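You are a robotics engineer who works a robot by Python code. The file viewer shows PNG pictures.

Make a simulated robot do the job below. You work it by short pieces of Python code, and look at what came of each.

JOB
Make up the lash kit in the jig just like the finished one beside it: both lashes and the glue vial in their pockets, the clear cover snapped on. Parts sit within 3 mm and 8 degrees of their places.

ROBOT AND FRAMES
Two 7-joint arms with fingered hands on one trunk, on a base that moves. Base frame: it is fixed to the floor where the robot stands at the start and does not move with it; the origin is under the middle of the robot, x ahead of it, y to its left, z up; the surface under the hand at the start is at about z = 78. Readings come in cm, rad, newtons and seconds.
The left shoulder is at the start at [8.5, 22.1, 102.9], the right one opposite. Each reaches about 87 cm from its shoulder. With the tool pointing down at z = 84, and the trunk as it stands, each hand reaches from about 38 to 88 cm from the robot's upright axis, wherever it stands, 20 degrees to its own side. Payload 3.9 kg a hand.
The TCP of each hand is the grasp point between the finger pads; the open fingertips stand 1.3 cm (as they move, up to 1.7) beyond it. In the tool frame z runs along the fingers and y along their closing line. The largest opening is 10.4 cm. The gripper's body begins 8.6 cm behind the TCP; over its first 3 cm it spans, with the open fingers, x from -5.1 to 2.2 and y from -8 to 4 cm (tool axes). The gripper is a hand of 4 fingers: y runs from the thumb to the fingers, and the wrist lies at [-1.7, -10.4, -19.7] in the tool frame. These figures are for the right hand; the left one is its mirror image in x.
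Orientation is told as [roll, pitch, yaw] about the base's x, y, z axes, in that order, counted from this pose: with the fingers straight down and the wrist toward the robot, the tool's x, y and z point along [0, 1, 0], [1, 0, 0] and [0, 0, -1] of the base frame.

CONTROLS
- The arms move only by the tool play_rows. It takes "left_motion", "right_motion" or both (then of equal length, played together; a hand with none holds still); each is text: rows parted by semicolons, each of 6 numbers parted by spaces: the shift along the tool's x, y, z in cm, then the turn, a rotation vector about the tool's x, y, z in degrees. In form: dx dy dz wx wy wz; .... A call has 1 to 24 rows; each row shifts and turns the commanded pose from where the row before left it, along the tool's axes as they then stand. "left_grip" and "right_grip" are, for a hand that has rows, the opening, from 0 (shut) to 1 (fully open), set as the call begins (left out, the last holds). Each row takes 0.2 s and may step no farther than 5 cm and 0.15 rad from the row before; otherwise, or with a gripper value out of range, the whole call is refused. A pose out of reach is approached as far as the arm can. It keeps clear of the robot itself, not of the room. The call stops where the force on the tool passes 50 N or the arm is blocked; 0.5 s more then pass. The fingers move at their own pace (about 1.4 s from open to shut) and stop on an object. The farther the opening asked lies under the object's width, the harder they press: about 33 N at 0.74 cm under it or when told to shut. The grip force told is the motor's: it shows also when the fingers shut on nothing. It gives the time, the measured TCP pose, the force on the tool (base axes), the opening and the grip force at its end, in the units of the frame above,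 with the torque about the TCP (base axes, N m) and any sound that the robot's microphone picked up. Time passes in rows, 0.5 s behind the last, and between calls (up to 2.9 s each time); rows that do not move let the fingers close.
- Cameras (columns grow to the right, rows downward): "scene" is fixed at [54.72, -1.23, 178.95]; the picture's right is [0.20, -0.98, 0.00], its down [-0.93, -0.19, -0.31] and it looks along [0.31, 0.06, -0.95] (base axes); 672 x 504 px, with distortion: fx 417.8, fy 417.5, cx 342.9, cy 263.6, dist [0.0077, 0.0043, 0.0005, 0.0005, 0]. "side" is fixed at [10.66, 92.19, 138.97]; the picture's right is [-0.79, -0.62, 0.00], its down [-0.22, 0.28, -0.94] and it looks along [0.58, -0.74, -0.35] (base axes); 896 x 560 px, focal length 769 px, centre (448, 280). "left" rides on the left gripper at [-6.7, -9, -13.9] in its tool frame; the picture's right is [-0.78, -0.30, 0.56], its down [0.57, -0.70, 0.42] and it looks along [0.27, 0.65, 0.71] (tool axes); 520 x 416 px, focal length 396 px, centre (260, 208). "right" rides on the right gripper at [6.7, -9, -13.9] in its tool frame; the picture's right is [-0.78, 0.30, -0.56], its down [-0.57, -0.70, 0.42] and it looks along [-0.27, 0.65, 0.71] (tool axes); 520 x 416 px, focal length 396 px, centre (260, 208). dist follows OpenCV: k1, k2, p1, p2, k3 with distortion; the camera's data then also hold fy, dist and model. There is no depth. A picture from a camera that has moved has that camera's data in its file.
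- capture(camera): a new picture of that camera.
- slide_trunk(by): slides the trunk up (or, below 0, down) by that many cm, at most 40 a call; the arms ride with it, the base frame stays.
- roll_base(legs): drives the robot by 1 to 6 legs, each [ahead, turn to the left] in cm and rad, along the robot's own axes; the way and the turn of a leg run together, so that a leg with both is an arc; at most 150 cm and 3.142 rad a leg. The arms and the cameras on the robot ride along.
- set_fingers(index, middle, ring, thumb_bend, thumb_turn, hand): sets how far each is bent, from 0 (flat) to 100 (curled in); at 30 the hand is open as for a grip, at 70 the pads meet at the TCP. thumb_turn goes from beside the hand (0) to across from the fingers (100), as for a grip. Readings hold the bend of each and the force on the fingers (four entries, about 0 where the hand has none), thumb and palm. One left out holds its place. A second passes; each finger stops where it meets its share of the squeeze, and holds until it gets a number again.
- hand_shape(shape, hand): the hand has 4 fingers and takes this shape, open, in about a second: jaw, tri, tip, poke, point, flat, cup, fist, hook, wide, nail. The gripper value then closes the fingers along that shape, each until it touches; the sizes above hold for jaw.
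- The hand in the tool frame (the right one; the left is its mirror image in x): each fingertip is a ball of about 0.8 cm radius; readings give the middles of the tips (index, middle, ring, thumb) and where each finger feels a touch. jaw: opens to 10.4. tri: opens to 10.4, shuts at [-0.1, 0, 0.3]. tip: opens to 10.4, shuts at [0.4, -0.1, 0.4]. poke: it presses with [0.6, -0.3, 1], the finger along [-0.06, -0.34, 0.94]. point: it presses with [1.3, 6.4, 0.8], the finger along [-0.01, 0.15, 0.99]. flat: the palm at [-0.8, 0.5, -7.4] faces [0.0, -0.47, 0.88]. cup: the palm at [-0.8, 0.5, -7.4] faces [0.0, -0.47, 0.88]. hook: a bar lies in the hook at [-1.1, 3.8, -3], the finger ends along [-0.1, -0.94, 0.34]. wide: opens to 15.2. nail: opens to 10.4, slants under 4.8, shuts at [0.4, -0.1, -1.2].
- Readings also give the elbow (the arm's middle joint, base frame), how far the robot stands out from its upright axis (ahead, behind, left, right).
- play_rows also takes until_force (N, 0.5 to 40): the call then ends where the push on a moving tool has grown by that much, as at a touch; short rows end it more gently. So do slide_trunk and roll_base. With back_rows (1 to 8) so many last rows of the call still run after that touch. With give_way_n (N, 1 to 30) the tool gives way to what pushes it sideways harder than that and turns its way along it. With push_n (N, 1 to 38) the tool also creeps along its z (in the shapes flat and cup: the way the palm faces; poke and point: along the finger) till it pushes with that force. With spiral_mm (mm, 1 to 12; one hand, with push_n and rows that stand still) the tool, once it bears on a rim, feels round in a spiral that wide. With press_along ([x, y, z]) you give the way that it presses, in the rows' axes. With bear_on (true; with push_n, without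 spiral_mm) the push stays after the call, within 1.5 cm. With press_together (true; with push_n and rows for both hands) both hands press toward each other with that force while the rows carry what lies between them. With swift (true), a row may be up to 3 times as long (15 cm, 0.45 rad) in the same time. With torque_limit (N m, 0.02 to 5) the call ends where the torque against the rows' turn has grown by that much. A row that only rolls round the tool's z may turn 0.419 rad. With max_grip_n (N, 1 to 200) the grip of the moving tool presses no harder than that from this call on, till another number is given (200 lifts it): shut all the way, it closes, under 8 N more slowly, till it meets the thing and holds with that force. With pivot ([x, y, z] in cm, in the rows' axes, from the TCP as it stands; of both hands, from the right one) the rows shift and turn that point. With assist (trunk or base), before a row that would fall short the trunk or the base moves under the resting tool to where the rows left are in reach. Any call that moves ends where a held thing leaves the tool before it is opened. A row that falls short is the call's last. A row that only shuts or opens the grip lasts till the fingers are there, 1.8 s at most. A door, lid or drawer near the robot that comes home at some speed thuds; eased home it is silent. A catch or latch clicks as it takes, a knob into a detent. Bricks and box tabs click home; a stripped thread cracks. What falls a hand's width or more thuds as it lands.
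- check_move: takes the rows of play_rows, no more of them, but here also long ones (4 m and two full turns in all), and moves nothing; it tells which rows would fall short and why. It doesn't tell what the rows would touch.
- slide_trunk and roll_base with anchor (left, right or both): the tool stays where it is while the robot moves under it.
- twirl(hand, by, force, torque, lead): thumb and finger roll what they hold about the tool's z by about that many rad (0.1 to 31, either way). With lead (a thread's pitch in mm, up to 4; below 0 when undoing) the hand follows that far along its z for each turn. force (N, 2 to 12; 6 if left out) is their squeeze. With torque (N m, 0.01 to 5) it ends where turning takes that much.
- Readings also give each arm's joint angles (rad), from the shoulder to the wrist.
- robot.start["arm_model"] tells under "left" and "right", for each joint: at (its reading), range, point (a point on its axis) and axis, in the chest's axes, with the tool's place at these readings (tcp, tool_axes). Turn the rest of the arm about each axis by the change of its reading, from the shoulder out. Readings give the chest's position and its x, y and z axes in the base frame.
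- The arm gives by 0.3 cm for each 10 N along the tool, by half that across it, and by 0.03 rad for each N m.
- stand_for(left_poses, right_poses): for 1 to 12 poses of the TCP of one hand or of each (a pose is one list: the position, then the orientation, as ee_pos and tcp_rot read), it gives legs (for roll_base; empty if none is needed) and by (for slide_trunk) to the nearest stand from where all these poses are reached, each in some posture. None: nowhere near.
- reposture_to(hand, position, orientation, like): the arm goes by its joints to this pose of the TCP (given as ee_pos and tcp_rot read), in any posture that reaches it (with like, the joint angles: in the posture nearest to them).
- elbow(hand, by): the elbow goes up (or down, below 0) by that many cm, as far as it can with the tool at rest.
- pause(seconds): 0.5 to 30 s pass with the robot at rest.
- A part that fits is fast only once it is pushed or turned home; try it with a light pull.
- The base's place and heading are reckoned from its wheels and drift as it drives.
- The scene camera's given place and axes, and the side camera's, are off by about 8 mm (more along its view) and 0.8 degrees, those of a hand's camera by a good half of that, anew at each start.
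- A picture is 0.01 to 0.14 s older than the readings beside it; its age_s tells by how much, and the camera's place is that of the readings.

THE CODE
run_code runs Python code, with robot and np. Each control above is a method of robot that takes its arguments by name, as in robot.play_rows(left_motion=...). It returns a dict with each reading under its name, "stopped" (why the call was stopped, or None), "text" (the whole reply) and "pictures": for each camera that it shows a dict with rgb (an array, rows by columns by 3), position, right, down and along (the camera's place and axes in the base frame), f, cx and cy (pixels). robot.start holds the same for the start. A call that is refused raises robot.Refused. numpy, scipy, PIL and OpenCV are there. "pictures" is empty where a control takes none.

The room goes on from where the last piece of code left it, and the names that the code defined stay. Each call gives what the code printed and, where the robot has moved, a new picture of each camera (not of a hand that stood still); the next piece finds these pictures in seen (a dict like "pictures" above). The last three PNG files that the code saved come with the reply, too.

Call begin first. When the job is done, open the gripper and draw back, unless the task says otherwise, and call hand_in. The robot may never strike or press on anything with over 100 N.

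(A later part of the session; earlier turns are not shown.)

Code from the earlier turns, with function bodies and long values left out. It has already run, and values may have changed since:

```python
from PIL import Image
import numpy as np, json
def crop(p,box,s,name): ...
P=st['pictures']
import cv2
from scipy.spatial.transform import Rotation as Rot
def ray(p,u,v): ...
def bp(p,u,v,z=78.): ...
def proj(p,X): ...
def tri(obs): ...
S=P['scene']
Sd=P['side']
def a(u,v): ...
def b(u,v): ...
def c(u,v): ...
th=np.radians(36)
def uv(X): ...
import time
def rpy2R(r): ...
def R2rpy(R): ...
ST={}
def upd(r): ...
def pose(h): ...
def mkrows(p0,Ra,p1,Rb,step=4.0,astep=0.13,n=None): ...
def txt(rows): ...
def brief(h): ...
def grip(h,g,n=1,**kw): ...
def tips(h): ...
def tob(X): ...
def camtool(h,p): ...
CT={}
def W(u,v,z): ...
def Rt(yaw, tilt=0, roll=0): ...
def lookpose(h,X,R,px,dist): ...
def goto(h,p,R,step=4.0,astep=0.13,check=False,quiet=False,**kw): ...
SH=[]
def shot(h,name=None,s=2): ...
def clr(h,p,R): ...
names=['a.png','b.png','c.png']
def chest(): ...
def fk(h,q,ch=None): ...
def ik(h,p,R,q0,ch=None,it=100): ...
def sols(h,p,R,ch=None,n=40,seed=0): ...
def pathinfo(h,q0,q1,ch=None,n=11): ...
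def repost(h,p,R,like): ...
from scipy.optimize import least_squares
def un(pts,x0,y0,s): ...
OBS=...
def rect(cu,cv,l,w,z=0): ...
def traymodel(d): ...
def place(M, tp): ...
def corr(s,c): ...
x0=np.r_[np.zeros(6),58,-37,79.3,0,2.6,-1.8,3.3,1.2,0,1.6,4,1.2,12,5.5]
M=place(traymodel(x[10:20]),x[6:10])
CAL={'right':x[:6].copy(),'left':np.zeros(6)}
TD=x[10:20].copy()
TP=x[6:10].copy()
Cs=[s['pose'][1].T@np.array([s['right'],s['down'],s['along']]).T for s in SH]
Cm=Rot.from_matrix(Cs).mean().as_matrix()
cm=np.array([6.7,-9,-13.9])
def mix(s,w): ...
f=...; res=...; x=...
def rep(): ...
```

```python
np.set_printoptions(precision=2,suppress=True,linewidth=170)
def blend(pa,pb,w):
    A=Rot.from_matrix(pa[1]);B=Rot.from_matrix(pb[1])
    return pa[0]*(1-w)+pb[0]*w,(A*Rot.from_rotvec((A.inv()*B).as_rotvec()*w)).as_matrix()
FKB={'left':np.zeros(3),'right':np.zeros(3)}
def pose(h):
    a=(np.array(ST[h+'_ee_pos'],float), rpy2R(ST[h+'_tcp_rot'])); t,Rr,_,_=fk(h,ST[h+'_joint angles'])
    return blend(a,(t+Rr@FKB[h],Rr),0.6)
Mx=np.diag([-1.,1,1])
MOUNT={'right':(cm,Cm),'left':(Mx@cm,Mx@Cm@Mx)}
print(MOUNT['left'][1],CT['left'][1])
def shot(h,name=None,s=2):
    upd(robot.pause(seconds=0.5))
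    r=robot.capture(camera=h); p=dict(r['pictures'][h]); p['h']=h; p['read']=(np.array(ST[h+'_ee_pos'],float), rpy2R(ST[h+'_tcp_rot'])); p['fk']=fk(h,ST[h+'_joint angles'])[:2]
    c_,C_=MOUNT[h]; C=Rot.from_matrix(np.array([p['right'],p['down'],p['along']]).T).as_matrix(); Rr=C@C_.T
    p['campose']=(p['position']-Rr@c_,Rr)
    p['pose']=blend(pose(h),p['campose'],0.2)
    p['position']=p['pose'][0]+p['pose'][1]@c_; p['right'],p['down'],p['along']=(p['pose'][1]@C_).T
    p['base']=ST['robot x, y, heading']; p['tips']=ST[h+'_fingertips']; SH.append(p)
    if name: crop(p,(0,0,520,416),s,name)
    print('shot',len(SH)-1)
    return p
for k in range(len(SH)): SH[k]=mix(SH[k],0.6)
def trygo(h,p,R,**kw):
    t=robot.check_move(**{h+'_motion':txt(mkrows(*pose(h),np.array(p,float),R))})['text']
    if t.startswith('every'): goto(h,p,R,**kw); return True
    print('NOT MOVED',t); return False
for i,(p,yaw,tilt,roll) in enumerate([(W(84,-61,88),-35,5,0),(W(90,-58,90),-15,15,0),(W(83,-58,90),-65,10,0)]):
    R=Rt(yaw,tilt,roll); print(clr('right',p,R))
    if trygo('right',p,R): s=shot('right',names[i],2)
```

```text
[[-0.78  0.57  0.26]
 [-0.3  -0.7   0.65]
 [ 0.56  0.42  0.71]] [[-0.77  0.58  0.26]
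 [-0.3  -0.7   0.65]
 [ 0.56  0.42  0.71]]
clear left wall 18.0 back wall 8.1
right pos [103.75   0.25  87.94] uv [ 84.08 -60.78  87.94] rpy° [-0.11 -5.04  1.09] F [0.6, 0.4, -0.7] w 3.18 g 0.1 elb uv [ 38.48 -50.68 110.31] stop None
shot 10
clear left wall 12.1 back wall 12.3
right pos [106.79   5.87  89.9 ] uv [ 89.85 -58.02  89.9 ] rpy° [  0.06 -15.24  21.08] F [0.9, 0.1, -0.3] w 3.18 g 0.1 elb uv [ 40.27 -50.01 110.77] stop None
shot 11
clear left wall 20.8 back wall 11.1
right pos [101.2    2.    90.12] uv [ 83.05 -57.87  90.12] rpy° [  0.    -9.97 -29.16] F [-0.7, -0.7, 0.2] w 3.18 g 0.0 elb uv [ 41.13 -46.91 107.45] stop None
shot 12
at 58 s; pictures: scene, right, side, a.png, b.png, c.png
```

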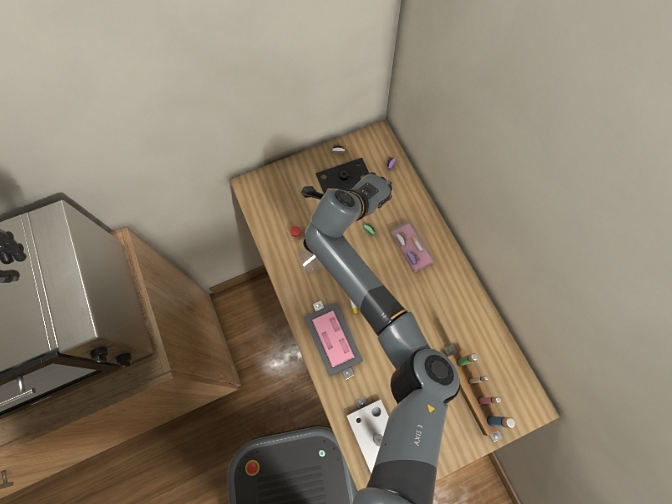

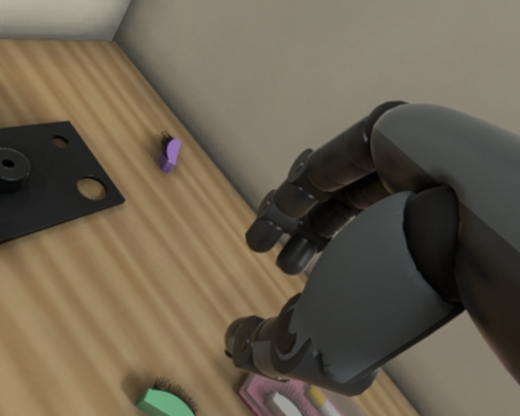

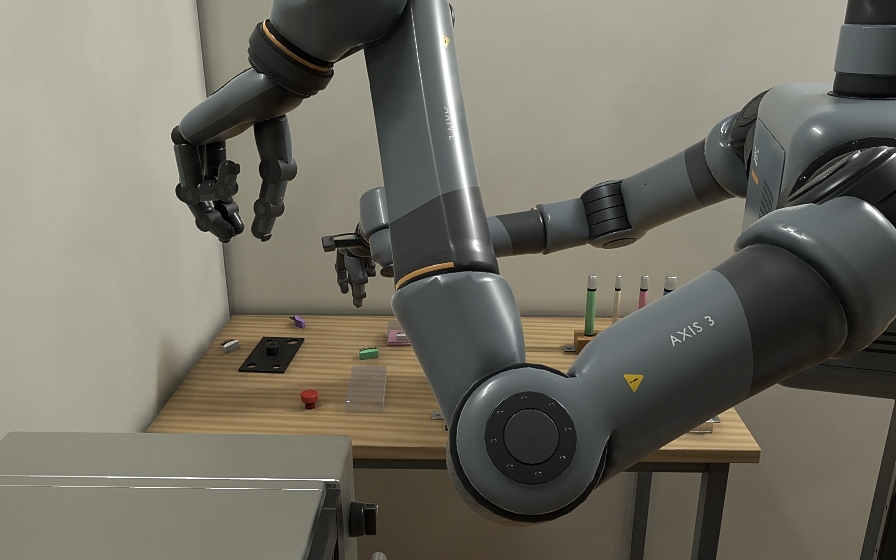

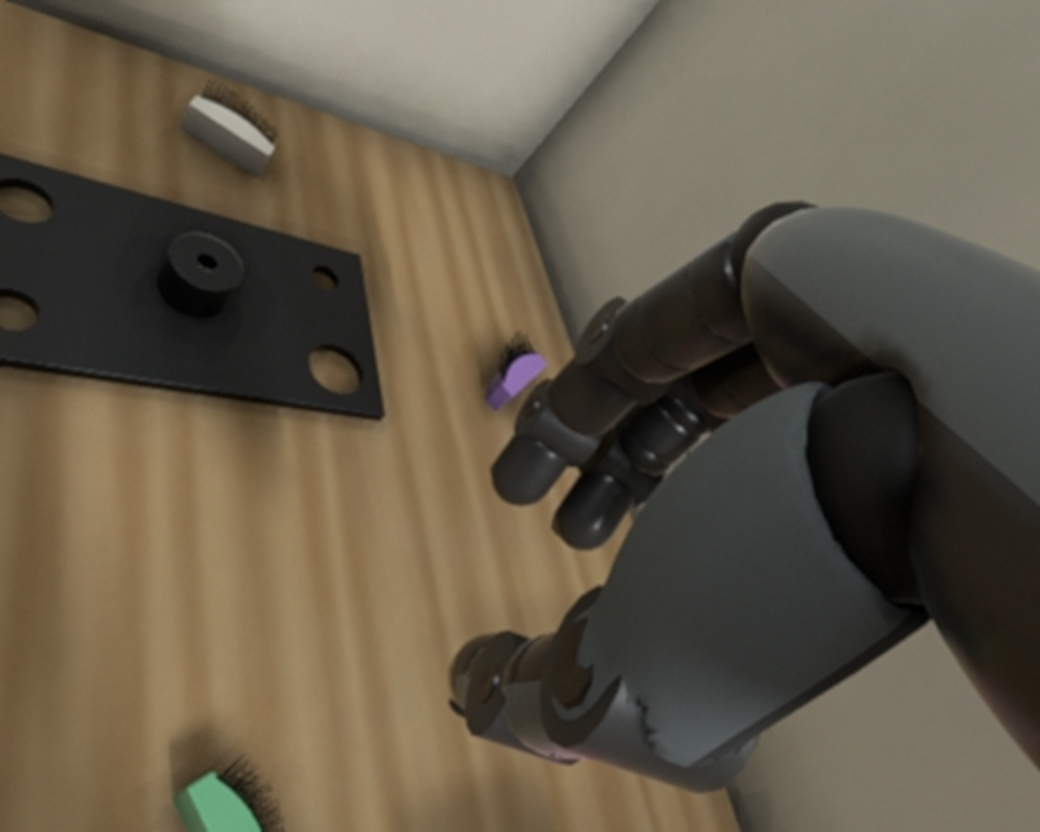

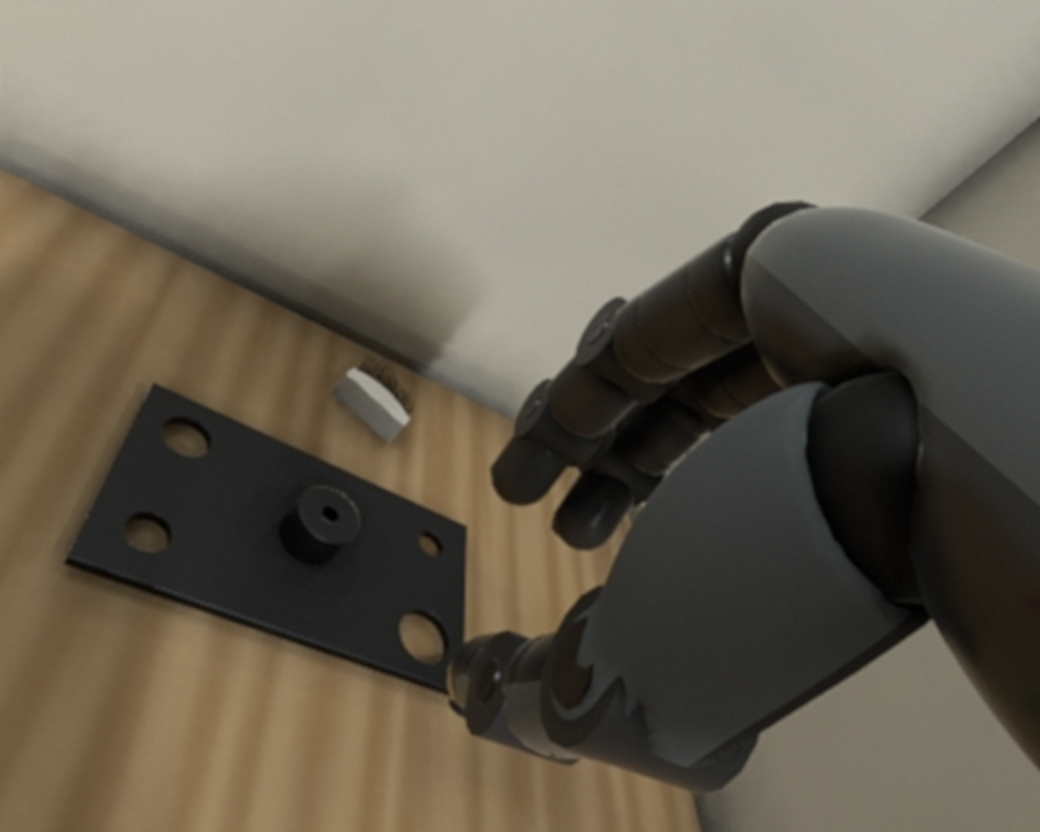

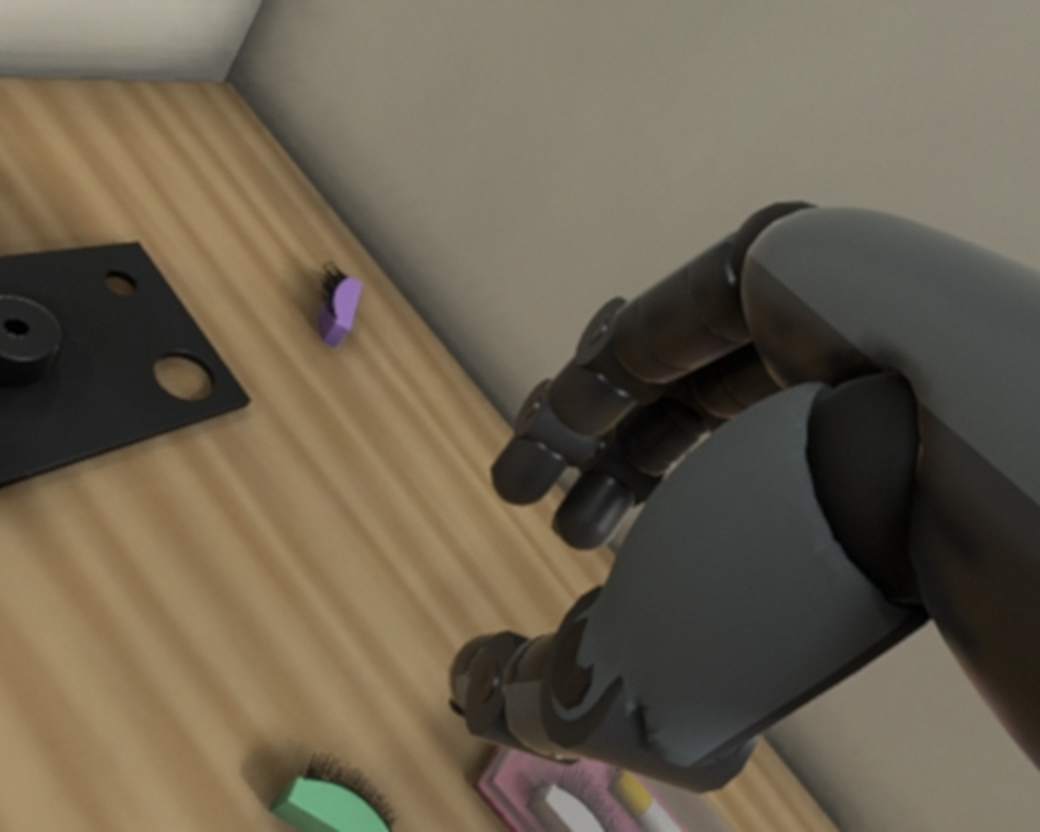

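```python
from PIL import ImageDraw
def subpix(s,pt,w=4):
    g=cv2.cvtColor(np.asarray(s['rgb']).astype(np.uint8),cv2.COLOR_RGB2GRAY).astype(np.float32)
    p=np.array([[pt]],np.float32); cv2.cornerSubPix(g,p,(w,w),(-1,-1),(3,50,1e-3)); p=p[0,0].astype(float)
    return p if np.linalg.norm(p-pt)<2 else np.array(pt,float)
def mosaic(items,name,hw=14,sc=8,cols=6):
    tiles=[]
    for s,pt,lab in items:
        x0,y0=int(round(pt[0]))-hw,int(round(pt[1]))-hw
        im=Image.fromarray(np.asarray(s['rgb']).astype(np.uint8)).crop((x0,y0,x0+2*hw,y0+2*hw)).resize((2*hw*sc,2*hw*sc),Image.BICUBIC)
        d=ImageDraw.Draw(im); cx,cy=(pt[0]-x0+.5)*sc,(pt[1]-y0+.5)*sc
        d.ellipse((cx-2,cy-2,cx+2,cy+2),fill=(255,0,0)); d.text((2,2),lab,fill=(255,255,0)); tiles.append(np.array(im))
    while len(tiles)%cols: tiles.append(tiles[0]*0)
    Image.fromarray(np.vstack([np.hstack(tiles[i:i+cols]) for i in range(0,len(tiles),cols)])).save(name)
h2=lambda u,v:np.array([u/2-.5,v/2-.5]); h3=lambda u,v:np.array([u/3-.5,60+v/3-.5])
PT={'pbb':{10:h2(360,255),11:h2(466,526),12:h2(139,242),3:(388,71)},
'pfb':{10:h2(383,415),12:h2(250,402),9:h3(627,20),7:h3(793,22)},
'pbf':{11:h2(155,384),8:h3(790,172),3:(317.5,11.5)},
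'pff':{11:h2(67,561),8:h3(751,287),3:(309.5,40.5)},
'boss':{10:h2(206,261),11:h2(330,513),12:h2(16,326)},
'tc':{10:h2(514,177),12:h2(230,82),3:(430,77)},
'jig1':{2:un((362,190),0,60,3.3),3:un((656,354),0,60,3.3),4:un((1005,418),0,90,4),5:un((617,137),30,110,4),6:un((398,47),0,150,4)},
'jig2':{3:un((282,157),0,60,3.3),4:un((757,80),0,90,4),5:un((71,92),30,110,4)},
'gr':{9:h3(438,486),10:h2(173,798),12:h2(271,808),7:h3(754,343)}}
items=[]
for n,o in PT.items():
    for k in o:
        o[k]=np.array(o[k],float)
        items.append((SH[k],o[k],'%s %d'%(n,k)))
mosaic(items,'a.png',hw=10,sc=9,cols=7)
```

```text
at 58 s; pictures: a.png
```

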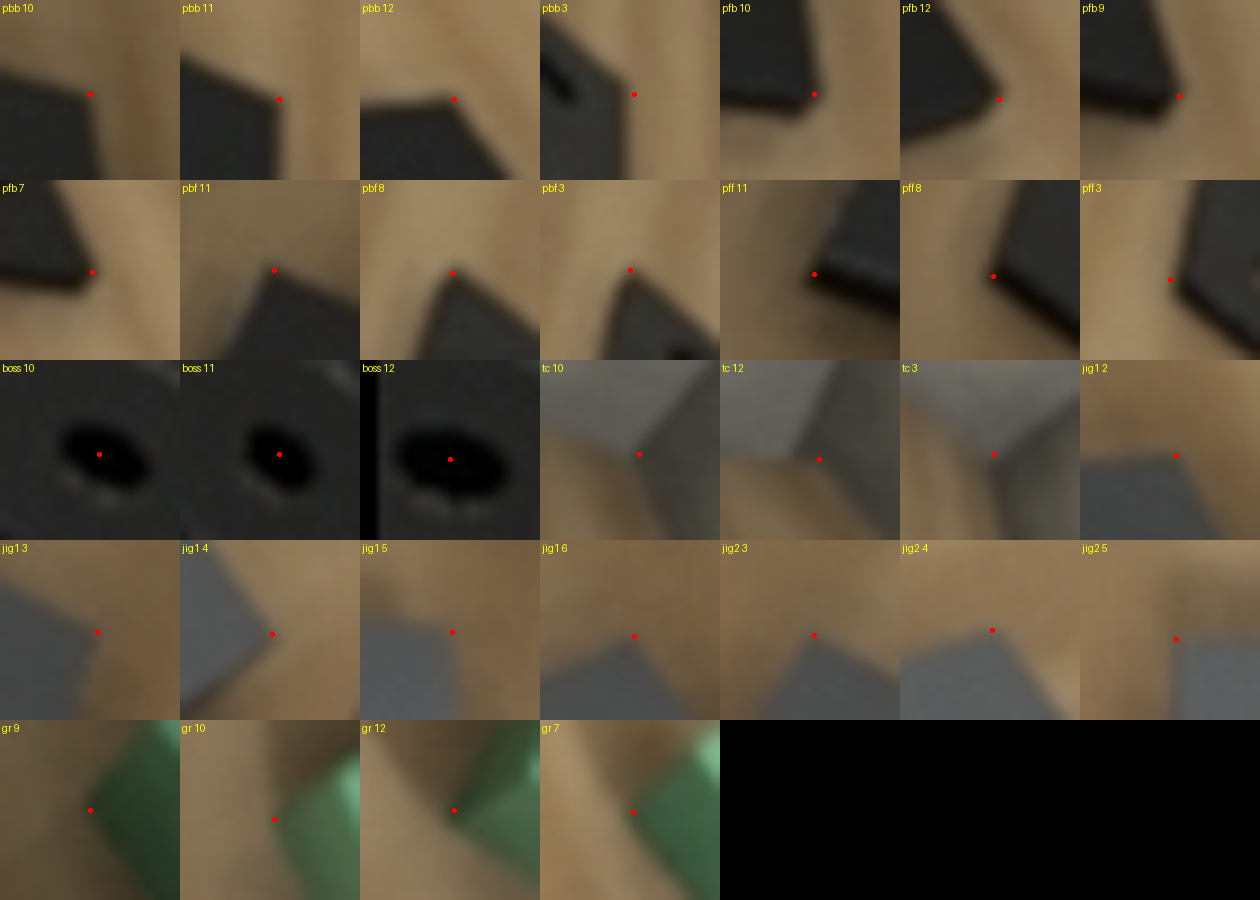

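```python
PT['pbb'][3]+=[-.8,-1];PT['pff'][3]+=[.8,.3];PT['boss'][10]+=[.6,.4];PT['boss'][11]+=[.3,.5];PT['boss'][12]+=[.1,.5];PT['pbf'][11]+=[-.3,-.4]
def pert(s,e):
    o=dict(s); C=np.array([s['right'],s['down'],s['along']]).T; Rr=Rot.from_rotvec(np.radians(e[3:])).as_matrix()
    tp=s['pose'][0]
    o['position']=tp+Rr@(s['position']-tp)+e[:3]; o['right'],o['down'],o['along']=(Rr@C).T; return o
ks=sorted(set(OBS)|{k for o in PT.values() for k in o}); pn=list(PT)
X0=[tri([(SH[k],*p) for k,p in PT[n].items()])[0] for n in pn]
def res(x):
    c_=x[:6]; M=place(traymodel(x[10:20]),x[6:10]); Pp=x[20:20+3*len(pn)].reshape(-1,3); E=x[20+3*len(pn):].reshape(-1,6)
    cams={k:corr(pert(SH[k],E[i]),c_) for i,k in enumerate(ks)}; out=[]
    for k,o in OBS.items(): out.append((proj(cams[k],M[:len(o)])-o).ravel()/0.4)
    for j,n in enumerate(pn):
        for k,p in PT[n].items(): out.append((proj(cams[k],Pp[j])[0]-p)/0.5)
    z=lambda n:Pp[pn.index(n),2]
    out.append(np.array([z('pbb')-z('pfb'),z('pbb')-z('pbf'),z('pbb')-z('pff'),z('jig1')-z('jig2'),z('gr')-z('tc')])/0.05)
    out.append(c_[:3]/[.4,.4,.6]); out.append(c_[3:]/0.5); out.append((E/[.055,.055,.055,.07,.07,.07]).ravel())
    return np.concatenate(out)
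x0=np.r_[np.zeros(6),TP,TD,np.ravel(X0),np.zeros(6*len(ks))]
f=least_squares(res,x0); x=f.x; sd=np.sqrt(np.diag(np.linalg.inv(f.jac.T@f.jac)))
print(x[:6],sd[:6]);print(x[6:10],sd[6:10],x[10:20],'chi2',(f.fun**2).sum(),len(f.fun)-len(x))
for n,p in zip(pn,x[20:20+3*len(pn)].reshape(-1,3)): print(n,uv(p))
print(x[20+3*len(pn):].reshape(-1,6))
CAL['right']=x[:6].copy();TD=x[10:20].copy(); TP=x[6:10].copy()
s=corr(SH[12],CAL['right']); pos,R=SH[12]['pose']
print(proj(s,pos+np.array(SH[12]['tips'])@R.T), proj(SH[12],pos+np.array(SH[12]['tips'])@R.T))
```

```text
[-0.15 -0.09  0.04 -0.11  0.31  0.57] [0.1  0.08 0.13 0.11 0.11 0.11]
[ 58.41 -37.    79.61   0.28] [0.05 0.05 0.17 0.1 ] [ 2.8  -1.67  3.46  1.27 -0.    1.52  4.29  1.16 12.02  5.33] chi2 112.49079717359129 180
pbb [101.82 -65.    78.28]
pfb [ 93.81 -64.48  78.31]
pbf [102.6  -50.97  78.28]
pff [ 94.45 -50.45  78.27]
boss [ 98.35 -57.81  79.82]
tc [110.82 -76.54  78.12]
jig1 [ 66.16 -41.28  79.12]
jig2 [ 66.11 -32.58  79.11]
gr [ 81.95 -56.12  78.12]
[[-0.04 -0.02  0.02 -0.01 -0.02  0.01]
 [-0.06  0.02  0.09  0.05 -0.03 -0.03]
 [ 0.05 -0.03  0.04 -0.02  0.01 -0.07]
 [ 0.   -0.03 -0.1  -0.03  0.02  0.01]
 [ 0.07  0.03 -0.01  0.   -0.01  0.01]
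 [-0.03  0.04 -0.05  0.02  0.02  0.  ]
 [ 0.    0.04  0.03  0.02 -0.01  0.03]
 [ 0.03  0.04 -0.03  0.    0.03  0.01]
 [ 0.01 -0.05  0.   -0.01  0.    0.03]
 [-0.02 -0.01 -0.03 -0.01  0.01  0.  ]
 [-0.01 -0.03  0.04 -0.01 -0.01 -0.01]]
[[259.9  236.77]
 [290.53 258.83]
 [411.58 302.8 ]
 [244.55 338.53]] [[259.1  236.1 ]
 [289.54 258.49]
 [408.9  302.96]
 [242.19 337.12]]
at 58 s; pictures: none, as the robot has not moved
```

```python
def cam(k): s=SH[k]; return corr(s,CAL[s['h']])
ZT=78.1
s=cam(9)
bl=bp(s,*h3(438,486),ZT); br=bp(s,*h3(544,629),ZT); print(uv(bl),uv(br),np.linalg.norm(bl-br))
for H in(1.2,1.3,1.4,1.5):
    print(H,[uv(bp(s,*h3(*p),ZT+H))[:2] for p in[(460,453),(570,609),(488,436),(599,589),(562,505)]])
def view(k,X,hw=40,sc=6,polys=(),cc=None):
    s=cam(k) if cc is None else cc; c_=proj(s,X)[0]; x0,y0=int(c_[0])-hw,int(c_[1])-hw
    im=Image.fromarray(np.asarray(s['rgb']).astype(np.uint8)).crop((x0,y0,x0+2*hw,y0+2*hw)).resize((2*hw*sc,2*hw*sc),Image.BICUBIC); d=ImageDraw.Draw(im)
    for P_ in polys:
        q=(proj(s,P_)-[x0,y0]+.5)*sc
        if len(q)==1: d.ellipse((q[0,0]-2,q[0,1]-2,q[0,0]+2,q[0,1]+2),fill=(255,0,0))
        else: d.line([tuple(a_) for a_ in q],fill=(255,0,0),width=1)
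    d.text((2,2),'%d: x0=%d y0=%d sc=%d'%(k,x0,y0,sc),fill=(255,255,0)); print('view',k,x0,y0,sc)
    return np.array(im)
def savegrid(ims,name,cols=3):
    ims=list(ims)
    while len(ims)%cols and len(ims)>cols: ims.append(ims[0]*0)
    Image.fromarray(np.vstack([np.hstack(ims[i:i+cols]) for i in range(0,len(ims),cols)])).save(name)
savegrid([view(k,W(106,-60,79),32,8) for k in(10,11)]+[view(k,W(96,-71.5,79),32,8) for k in(10,12)],'a.png',2)
```

```text
[ 81.9  -56.16  78.1 ] [ 78.83 -57.36  78.1 ] 3.2953336492967917
1.2 [array([ 82.01, -56.17]), array([ 78.82, -57.32]), array([ 82.29, -56.79]), array([ 79.07, -58.01]), array([ 80.76, -57.82])]
1.3 [array([ 81.97, -56.11]), array([ 78.79, -57.27]), array([ 82.24, -56.74]), array([ 79.04, -57.95]), array([ 80.73, -57.76])]
1.4 [array([ 81.93, -56.06]), array([ 78.77, -57.21]), array([ 82.2 , -56.68]), array([ 79.02, -57.89]), array([ 80.69, -57.7 ])]
1.5 [array([ 81.89, -56.01]), array([ 78.75, -57.15]), array([ 82.16, -56.63]), array([ 78.99, -57.83]), array([ 80.66, -57.64])]
view 10 87 36 8
view 11 158 171 8
view 10 228 156 8
view 12 141 121 8
at 58 s; pictures: a.png
```

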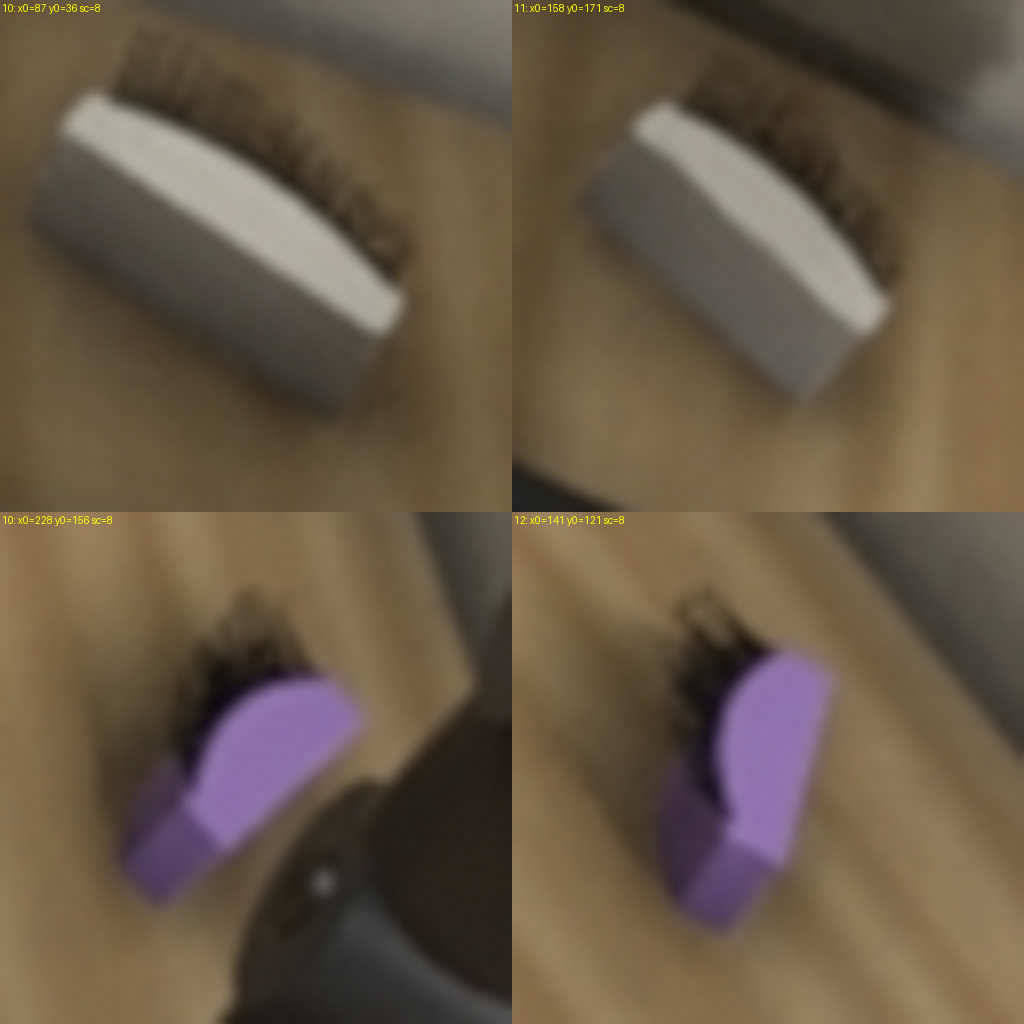

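```python
LL,LD,LE,LH=3.3,1.1,0.68,1.3
LP={'bl':(-LD/2,LL/2,LH),'br':(-LD/2,-LL/2,LH),'fl':(-LD/2+LE,LL/2,LH),'fr':(-LD/2+LE,-LL/2,LH)}
for k in list(LP): LP[k+'0']=(LP[k][0],LP[k][1],0)
def lashpolys():
    t=np.linspace(-1,1,13); top=[LP['bl'],LP['br']]+[(-LD/2+LE+(LD-LE)*(1-a*a),a*LL/2,LH) for a in t]+[LP['bl']]
    top=np.array(top); bot=top*[1,1,0]
    return [top,bot]+[np.array([LP[k],LP[k+'0']]) for k in('bl','br','fl','fr')]
def fitlash(obs,x0,fixz=True):
    def r(x):
        o=[(proj(cam(k),place(np.array([LP[n]]),x))[0]-p)/.5 for k,n,p in obs]
        return np.r_[np.concatenate(o),(x[2]-x0[2])/(0.03 if fixz else 1)]
    f=least_squares(r,x0); print('lash',f.x,'rms',np.sqrt(np.mean(f.fun**2))*.5); return f.x
def vw(x0,y0,sc,u,v): return np.array([x0+(u%512)/sc-.5,y0+(v%512)/sc-.5])
wh=fitlash([(10,'bl',vw(87,36,8,63,130)),(10,'br',vw(87,36,8,380,338)),(10,'fl',vw(87,36,8,90,90)),(10,'fr',vw(87,36,8,407,297)),(10,'bl0',vw(87,36,8,25,220)),(10,'br0',vw(87,36,8,335,420)),
(11,'bl',vw(158,171,8,632,128)),(11,'br',vw(158,171,8,866,340)),(11,'fl',vw(158,171,8,665,98)),(11,'fr',vw(158,171,8,893,307)),(11,'bl0',vw(158,171,8,580,197)),(11,'br0',vw(158,171,8,803,402))],[106,-60,ZT,-24])
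pu=fitlash([(10,'bl',vw(228,156,8,222,850)),(10,'br',vw(228,156,8,367,720)),(10,'fl',vw(228,156,8,185,803)),(10,'fr',vw(228,156,8,335,677)),(10,'bl0',vw(228,156,8,160,912)),
(12,'bl',vw(141,121,8,782,866)),(12,'br',vw(141,121,8,837,675)),(12,'fl',vw(141,121,8,727,835)),(12,'fr',vw(141,121,8,790,645)),(12,'bl0',vw(141,121,8,728,940))],[96,-71,ZT,38])
savegrid([view(k,W(106,-60,79),32,8,[place(P_,wh) for P_ in lashpolys()]) for k in(10,11)]+[view(k,W(96,-71.5,79),32,8,[place(P_,pu) for P_ in lashpolys()]) for k in(10,12)],'a.png',2)
# walls: corner line of the two walls
for k,pts in [(10,[(560,120),(655,5)]),(12,[(240,45),(262,3)]),(11,[(930,208),(1035,122)])]:
    for p_ in pts:
        o,d=ray(cam(k),*h2(*p_)); o=uv(o); d=uv(d); print(k,[ (o+d*(uu-o[0])/d[0]) for uu in(110.5,111.5)])
```

```text
lash [106.29 -59.7   78.13 -27.68] rms 0.6441150344009983
lash [ 96.15 -71.3   78.1   36.12] rms 0.5363226147430282
view 10 87 36 8
view 11 158 171 8
view 10 228 156 8
view 12 141 121 8
10 [array([110.5 , -76.17,  82.69]), array([111.5 , -77.03,  82.1 ])]
10 [array([110.5 , -76.09,  90.02]), array([111.5 , -76.95,  89.67])]
12 [array([110.5 , -75.56,  80.71]), array([111.5 , -76.74,  79.88])]
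12 [array([110.5 , -75.67,  83.18]), array([111.5 , -76.86,  82.45])]
11 [array([110.5 , -76.09,  99.48]), array([111.5 , -76.99,  99.43])]
11 [array([110.5 , -76.18, 104.46]), array([111.5 , -77.08, 104.57])]
at 58 s; pictures: a.png
```

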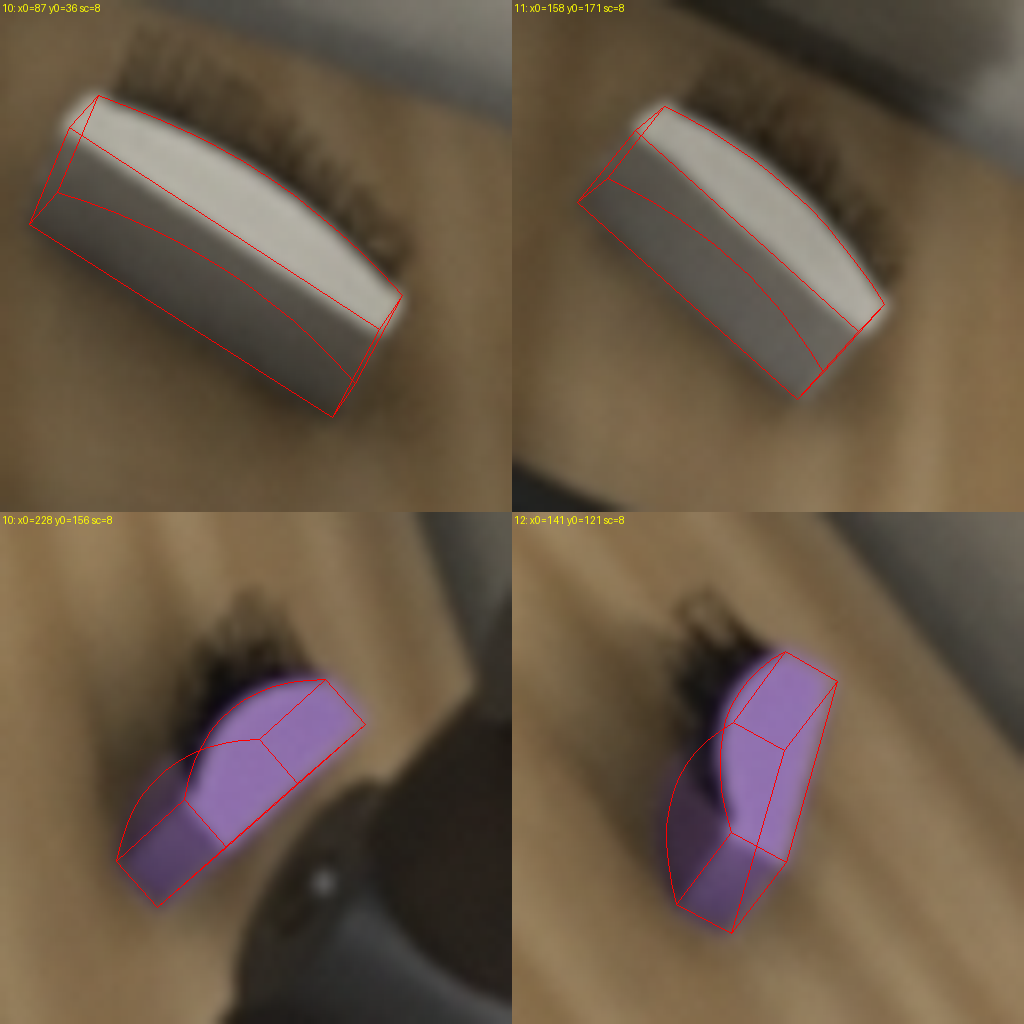

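```python
WALLU,WALLV=112.0,-77.5
goto('right',W(80,-52,92),Rt(-45))
upd(robot.hand_shape(shape='tip',hand='right'))
ims=[]
for g in [0.5,0.45,0.40,0.36,0.32,0.28,0.2,0.1]:
    grip('right',g); tips('right')
    if g in(0.45,0.32): ims.append(shot('right'))
savegrid([np.array(Image.fromarray(s['rgb']).crop((200,80,460,400)).resize((780,960),Image.BICUBIC)) for s in ims],'a.png',2)
```

```text
right pos [95.37  4.89 91.96] uv [ 80.03 -52.1   91.96] rpy° [-0.17  0.   -8.82] F [-0.2, -0.1, -0.7] w 3.18 g 0.1 elb uv [ 37.33 -49.85 107.57] stop None
right tip w 5.02 bend [51.0, 93.0, 95.0, 51.0, 100.0] tips [[0.96, 3.29, 0.45], [-1.13, -0.3, -4.65], [-3.05, -0.7, -5.38], [0.06, -3.54, 0.3]] ff [0.1, 0.0, 0.1, 0.0, 0.1, 0.0] g 0.2
right tip w 4.67 bend [53.0, 93.0, 95.0, 53.0, 100.0] tips [[0.99, 3.0, 0.4], [-1.1, -0.37, -4.65], [-3.05, -0.7, -5.38], [-0.05, -3.15, 0.31]] ff [0.0, 0.0, 0.0, 0.0, 0.0, 0.1] g 0.0
shot 13
right tip w 4.21 bend [55.0, 93.0, 95.0, 53.0, 100.0] tips [[0.9, 2.7, 0.42], [-1.06, -0.3, -4.49], [-3.05, -0.7, -5.38], [0.06, -2.91, 0.24]] ff [0.1, 0.0, 0.0, 0.0, 0.0, 0.0] g 0.1
right tip w 3.39 bend [60.0, 94.0, 96.0, 57.0, 100.0] tips [[0.93, 2.05, 0.45], [-1.11, -0.31, -4.72], [-2.99, -0.71, -5.44], [0.0, -2.32, 0.28]] ff [0.1, 0.0, 0.1, 0.1, 0.0, 0.1] g 0.0
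right tip w 3.3 bend [57.0, 93.0, 95.0, 57.0, 100.0] tips [[0.85, 2.35, 0.48], [-1.1, -0.33, -4.58], [-2.98, -0.74, -5.38], [0.02, -2.55, 0.31]] ff [0.0, 0.0, 0.0, 0.1, 0.1, 0.0] g 0.1
shot 14
right tip w 3.03 bend [59.0, 93.0, 95.0, 59.0, 100.0] tips [[0.93, 2.15, 0.41], [-1.08, -0.28, -4.55], [-2.98, -0.74, -5.38], [0.04, -2.14, 0.37]] ff [0.0, 0.0, 0.1, 0.1, 0.0, 0.1] g 0.1
right tip w 1.9 bend [64.0, 93.0, 95.0, 63.0, 100.0] tips [[0.83, 1.62, 0.43], [-1.12, -0.26, -4.6], [-2.98, -0.74, -5.38], [-0.05, -1.67, 0.27]] ff [0.0, 0.0, 0.0, 0.0, 0.0, 0.0] g 0.1
right tip w 0.9 bend [67.0, 93.0, 95.0, 67.0, 100.0] tips [[0.76, 1.09, 0.4], [-1.12, -0.26, -4.6], [-2.98, -0.74, -5.38], [0.06, -1.35, 0.25]] ff [0.1, 0.1, 0.1, 0.1, 0.1, 0.0] g 0.0
at 69 s; pictures: scene, right, side, a.png
```

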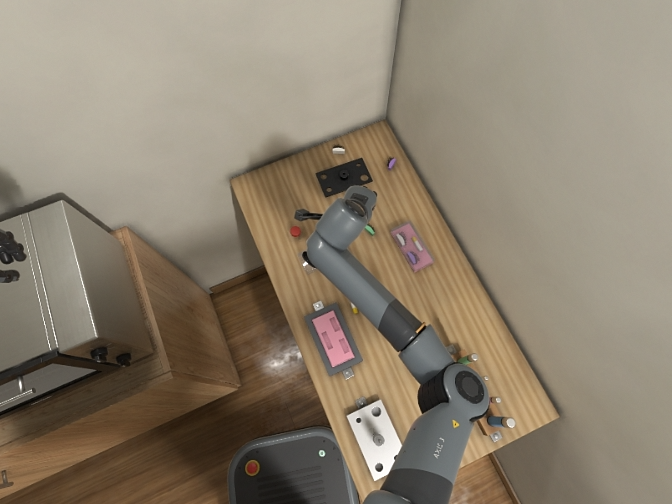

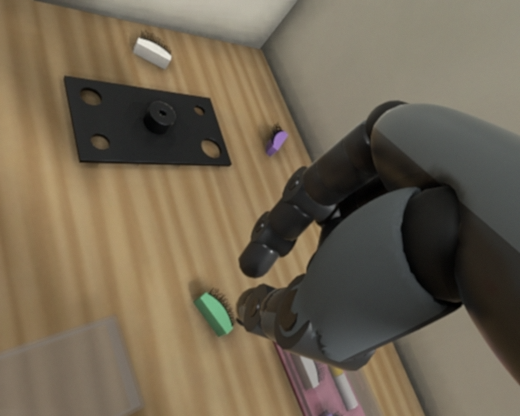

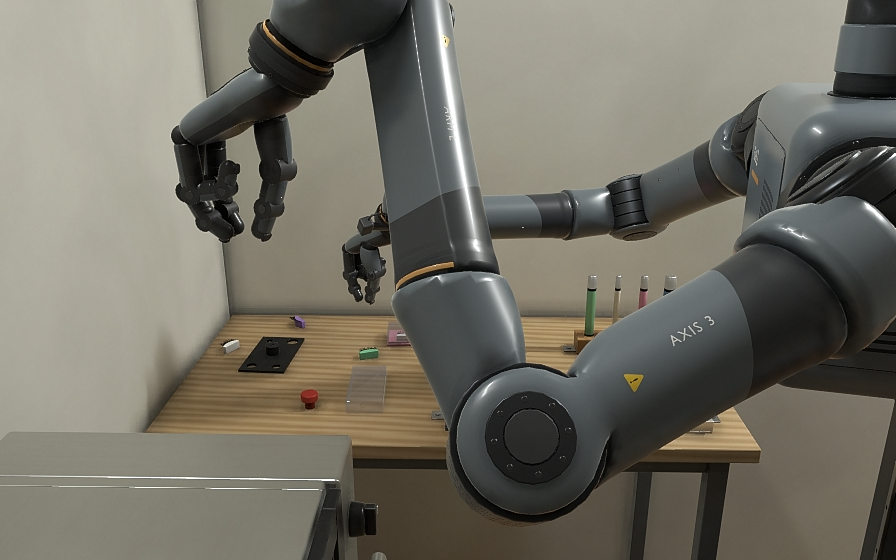

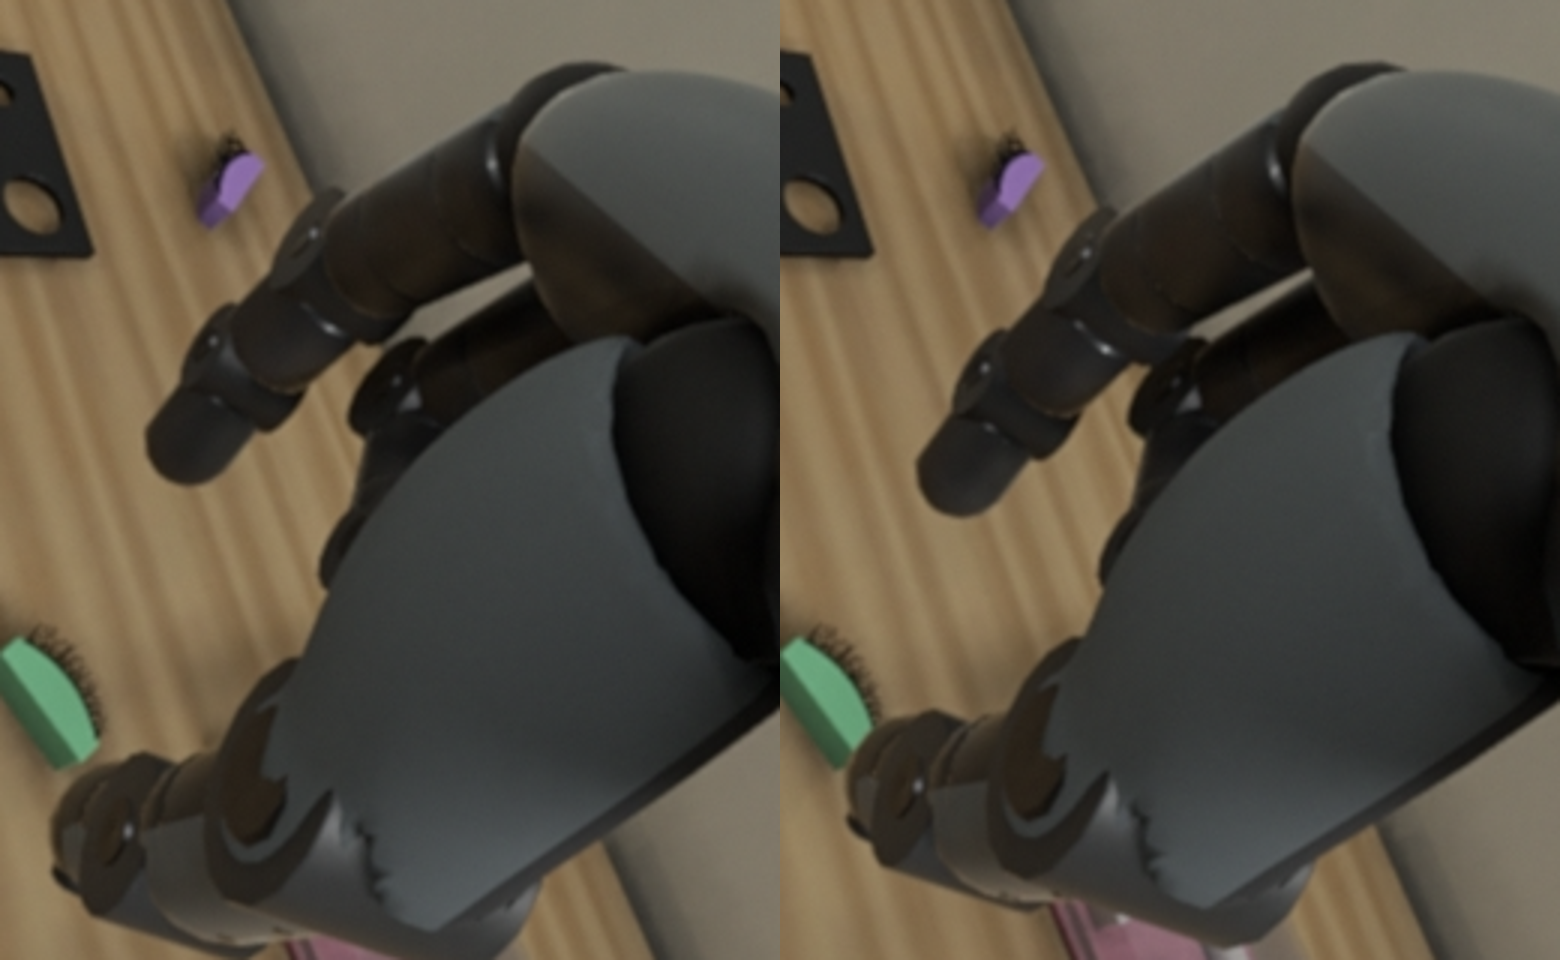

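```python
def toolray(k,u,v):
    o,d=ray(cam(k),u,v); pos,R=SH[k]['pose']; return R.T@(o-pos),R.T@d
for nm,(u,v),xx in [('PIP',(302.2,159.5),2.3),('DIP',(269,196),2.05),('tip',(263.3,226),0.97),('midPIP',(329,208),0.0)]:
    o,d=toolray(13,u,v); print(nm,o+d*(xx-o[0])/d[0])
def pinchframe(h,I,T):
    m=np.array([-1 if h=='left' else 1,1,1.]); I=np.array(I)*m;T=np.array(T)*m
    ey=(I-T)/np.linalg.norm(I-T); ez=np.array([0,0,1.])-ey[2]*ey; ez/=np.linalg.norm(ez); ex=np.cross(ey,ez)
    return (I+T)/2,np.array([ex,ey,ez]).T
I33,T33=(0.91,2.36,0.44),(0.02,-2.5,0.3)
def pinchpose(h,C,psi,lean=0,tilt=0,I=I33,T=T33):
    m,F=pinchframe(h,I,T); R=Rt(psi,tilt,-lean)@F.T
    return np.array(C)-R@m,R
HS=[(1,3.0,.4,.85),(1.1,3.9,-1.3,1.15),(1.3,4.5,-3.7,1.3),(-1.1,3.3,-3.9,1.3),(-3.7,3.2,-4.2,1.3),(1.4,3.1,-8.4,1.2),(-4,3,-8.5,1.2),(0,-3.15,.3,.9),(0,-4.2,-1.8,1.3),(0,-5,-5,1.7),(0,-4,-9,2),(-1.7,-4.5,-12,4),(-1.7,-7.1,-15.3,4.5),(-1.7,-10.4,-19.7,5.5),(6.7,-9,-13.9,2.5)]
def chest_at(u,v,hd,z):
    return W(u,v,z),Rot.from_euler('z',th+np.radians(hd)).as_matrix()
def report(h,p,R,ch,n=25):
    ss=[s for s in sols(h,p,R,ch,n) if s[1]>0.05]
    print('  ',clr(h,p,R),'n',len(ss))
    for sgn in(-1,1):
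        t=[s for s in ss if s[0][5]*sgn>0]
        if t:
            q,m,e=max(t,key=lambda s:s[1]); print('     ',q,'margin %.2f'%m,'elb',e)
t0=time.time()
for st_ in [(33,-8,-13,118),(36,-6,0,118)]:
    ch=chest_at(*st_); print(st_)
    for nm,C,psi,lean in [('purple',W(96.15,-71.3,79.1),-54,20),('white',W(106.3,-59.7,79.1),62,20),('white side',W(106.3,-59.7,79.1),-28,15)]:
        print(nm); report('right',*pinchpose('right',C,psi,lean),ch)
print(time.time()-t0)
```

```text
PIP [ 2.3   3.24 -4.25]
DIP [ 2.05  2.97 -1.71]
tip [0.97 3.02 0.26]
midPIP [ 0.    2.78 -3.48]
(33, -8, -13, 118)
purple
   clear left wall 8.3 back wall 1.4 n 0
white
   clear left wall 0.8 back wall 5.5 n 0
white side
   clear left wall -0.1 back wall 12.5 n 0
(36, -6, 0, 118)
purple
   clear left wall 8.3 back wall 1.4 n 14
      [ 0.77  0.93 -0.99  0.72  0.56 -1.14  1.25] margin 0.68 elb [ 62.99 -47.35 107.13]
      [ 1.14  0.95 -1.87  0.36 -1.72  0.9  -2.15] margin 0.32 elb [ 67.02 -45.74 113.07]
white
   clear left wall 0.8 back wall 5.5 n 0
white side
   clear left wall -0.1 back wall 12.5 n 14
      [ 0.86  0.84 -1.05  0.78  0.56 -0.92  1.06] margin 0.75 elb [ 65.26 -44.89 107.14]
      [ 1.24  0.85 -2.    0.43 -1.54  0.64 -2.39] margin 0.39 elb [ 69.24 -42.9  114.01]
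3.013766050338745
at 69 s; pictures: none, as the robot has not moved
```

```python
HS=[(1,3.0,.4,.85),(1.1,3.0,-1.7,1.15),(1.3,3.4,-4.2,1.25),(-1.1,3.0,-3.8,1.3),(-3.7,3.0,-4.2,1.3),(1.4,3.1,-8.4,1.2),(-4,3,-8.5,1.2),(0,-3.15,.3,.9),(0,-4.2,-1.8,1.3),(0,-5,-5,1.7),(0,-4,-9,2),(-1.7,-4.5,-12,4),(-1.7,-7.1,-15.3,4.5),(-1.7,-10.4,-19.7,5.5),(6.7,-9,-13.9,2.5)]
KP={'pbb':W(101.82,-65,78.28),'pfb':W(93.81,-64.48,78.3),'pbf':W(102.6,-50.97,78.28),'pff':W(94.45,-50.45,78.28),'tc':W(110.82,-76.54,78.1),'jig1':W(66.16,-41.28,79.12),'jig2':W(66.11,-32.58,79.11),'jig3':W(50.7,-41.36,79.12),'jig4':W(50.66,-32.66,79.12)}
so={'pbb':a(414,126),'pfb':a(461,228),'pbf':a(207,196),'pff':a(252,301),'tc':(387,120.5),'jig1':a(299,777),'jig2':a(155,840),'jig3':a(417,1037),'jig4':a(272,1104)}
do={'pbb':b(222,164),'pfb':b(366,169),'pbf':b(134,281),'pff':b(293,287),'tc':b(113,88),'jig1':b(864,375),'jig2':b(858,478),'jig3':b(1208,377),'jig4':b(1226,482)}
FIX={}
for nm,s0,ob in[('scene',S,so),('side',Sd,do)]:
    def r(c_): return np.r_[np.concatenate([(proj(corr(s0,c_),KP[k])[0]-ob[k])/.5 for k in ob]),c_[:3]/[.7,.7,1.2],c_[3:]/.7]
    f=least_squares(r,np.zeros(6)); print(nm,f.x,np.sqrt(np.mean(f.fun[:-6]**2))*.5); FIX[nm]=f.x
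Sc=corr(S,FIX['scene']); Sdc=corr(Sd,FIX['side'])
for n,p_,z in [('cab floor front',c(675,715),0),('cab floor back',c(590,460),0),('cab top',c(357,270),75),('tFL',c(645,138),78.1),('tFR edge',c(1010,1035),78.1),('tBR',(559,417),78.1)]: print(n,uv(bp(Sc,*p_,z)))
print('oven corner',uv(tri([(Sc,*c(272,580)),(Sdc,562/1.6,280+250/1.6)])[0]))
print('table corner FR',uv(bp(Sdc,760,450,78.1)))
for p_ in[(703,472),(727,472),(698,510),(724,510)]:
    o,d=ray(Sdc,*p_);o=uv(o);d=uv(d); print('leg',[o+d*(vv-o[1])/d[1] for vv in(-30,-33)])
L0=P['left']; print('far leg foot',uv(bp(L0,357,274,0)))
print('pin',uv(tri([(Sc,378,440),(Sdc,663,362)])[0]),'tube',uv(tri([(Sc,474,357),(Sdc,592,277)])[0]))
```

```text
scene [-0.2   0.03 -1.82  0.58 -0.16 -0.51] 0.6619178179939941
side [-0.06 -0.16  1.33  0.42  0.54  0.09] 0.6337602969087999
cab floor front [67.9   2.49  0.  ]
cab floor back [110.29   1.89   0.  ]
cab top [110.09   2.41  75.  ]
tFL [110.62 -28.38  78.1 ]
tFR edge [ 24.16 -28.57  78.1 ]
tBR [ 20.92 -77.27  78.1 ]
oven corner [ 73.68   5.1  100.3 ]
table corner FR [ 21.04 -28.98  78.1 ]
leg [array([ 28.3 , -30.  ,  73.57]), array([ 27.23, -33.  ,  71.56])]
leg [array([ 24.83, -30.  ,  73.65]), array([ 23.65, -33.  ,  71.63])]
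leg [array([ 28.27, -30.  ,  66.92]), array([ 27.2, -33. ,  64.7])]
leg [array([ 24.44, -30.  ,  67.01]), array([ 23.25, -33.  ,  64.8 ])]
far leg foot [106.77 -31.4    0.  ]
pin [ 34.07 -36.73  88.  ] tube [ 40.98 -61.62  92.27]
at 69 s; pictures: none, as the robot has not moved
```

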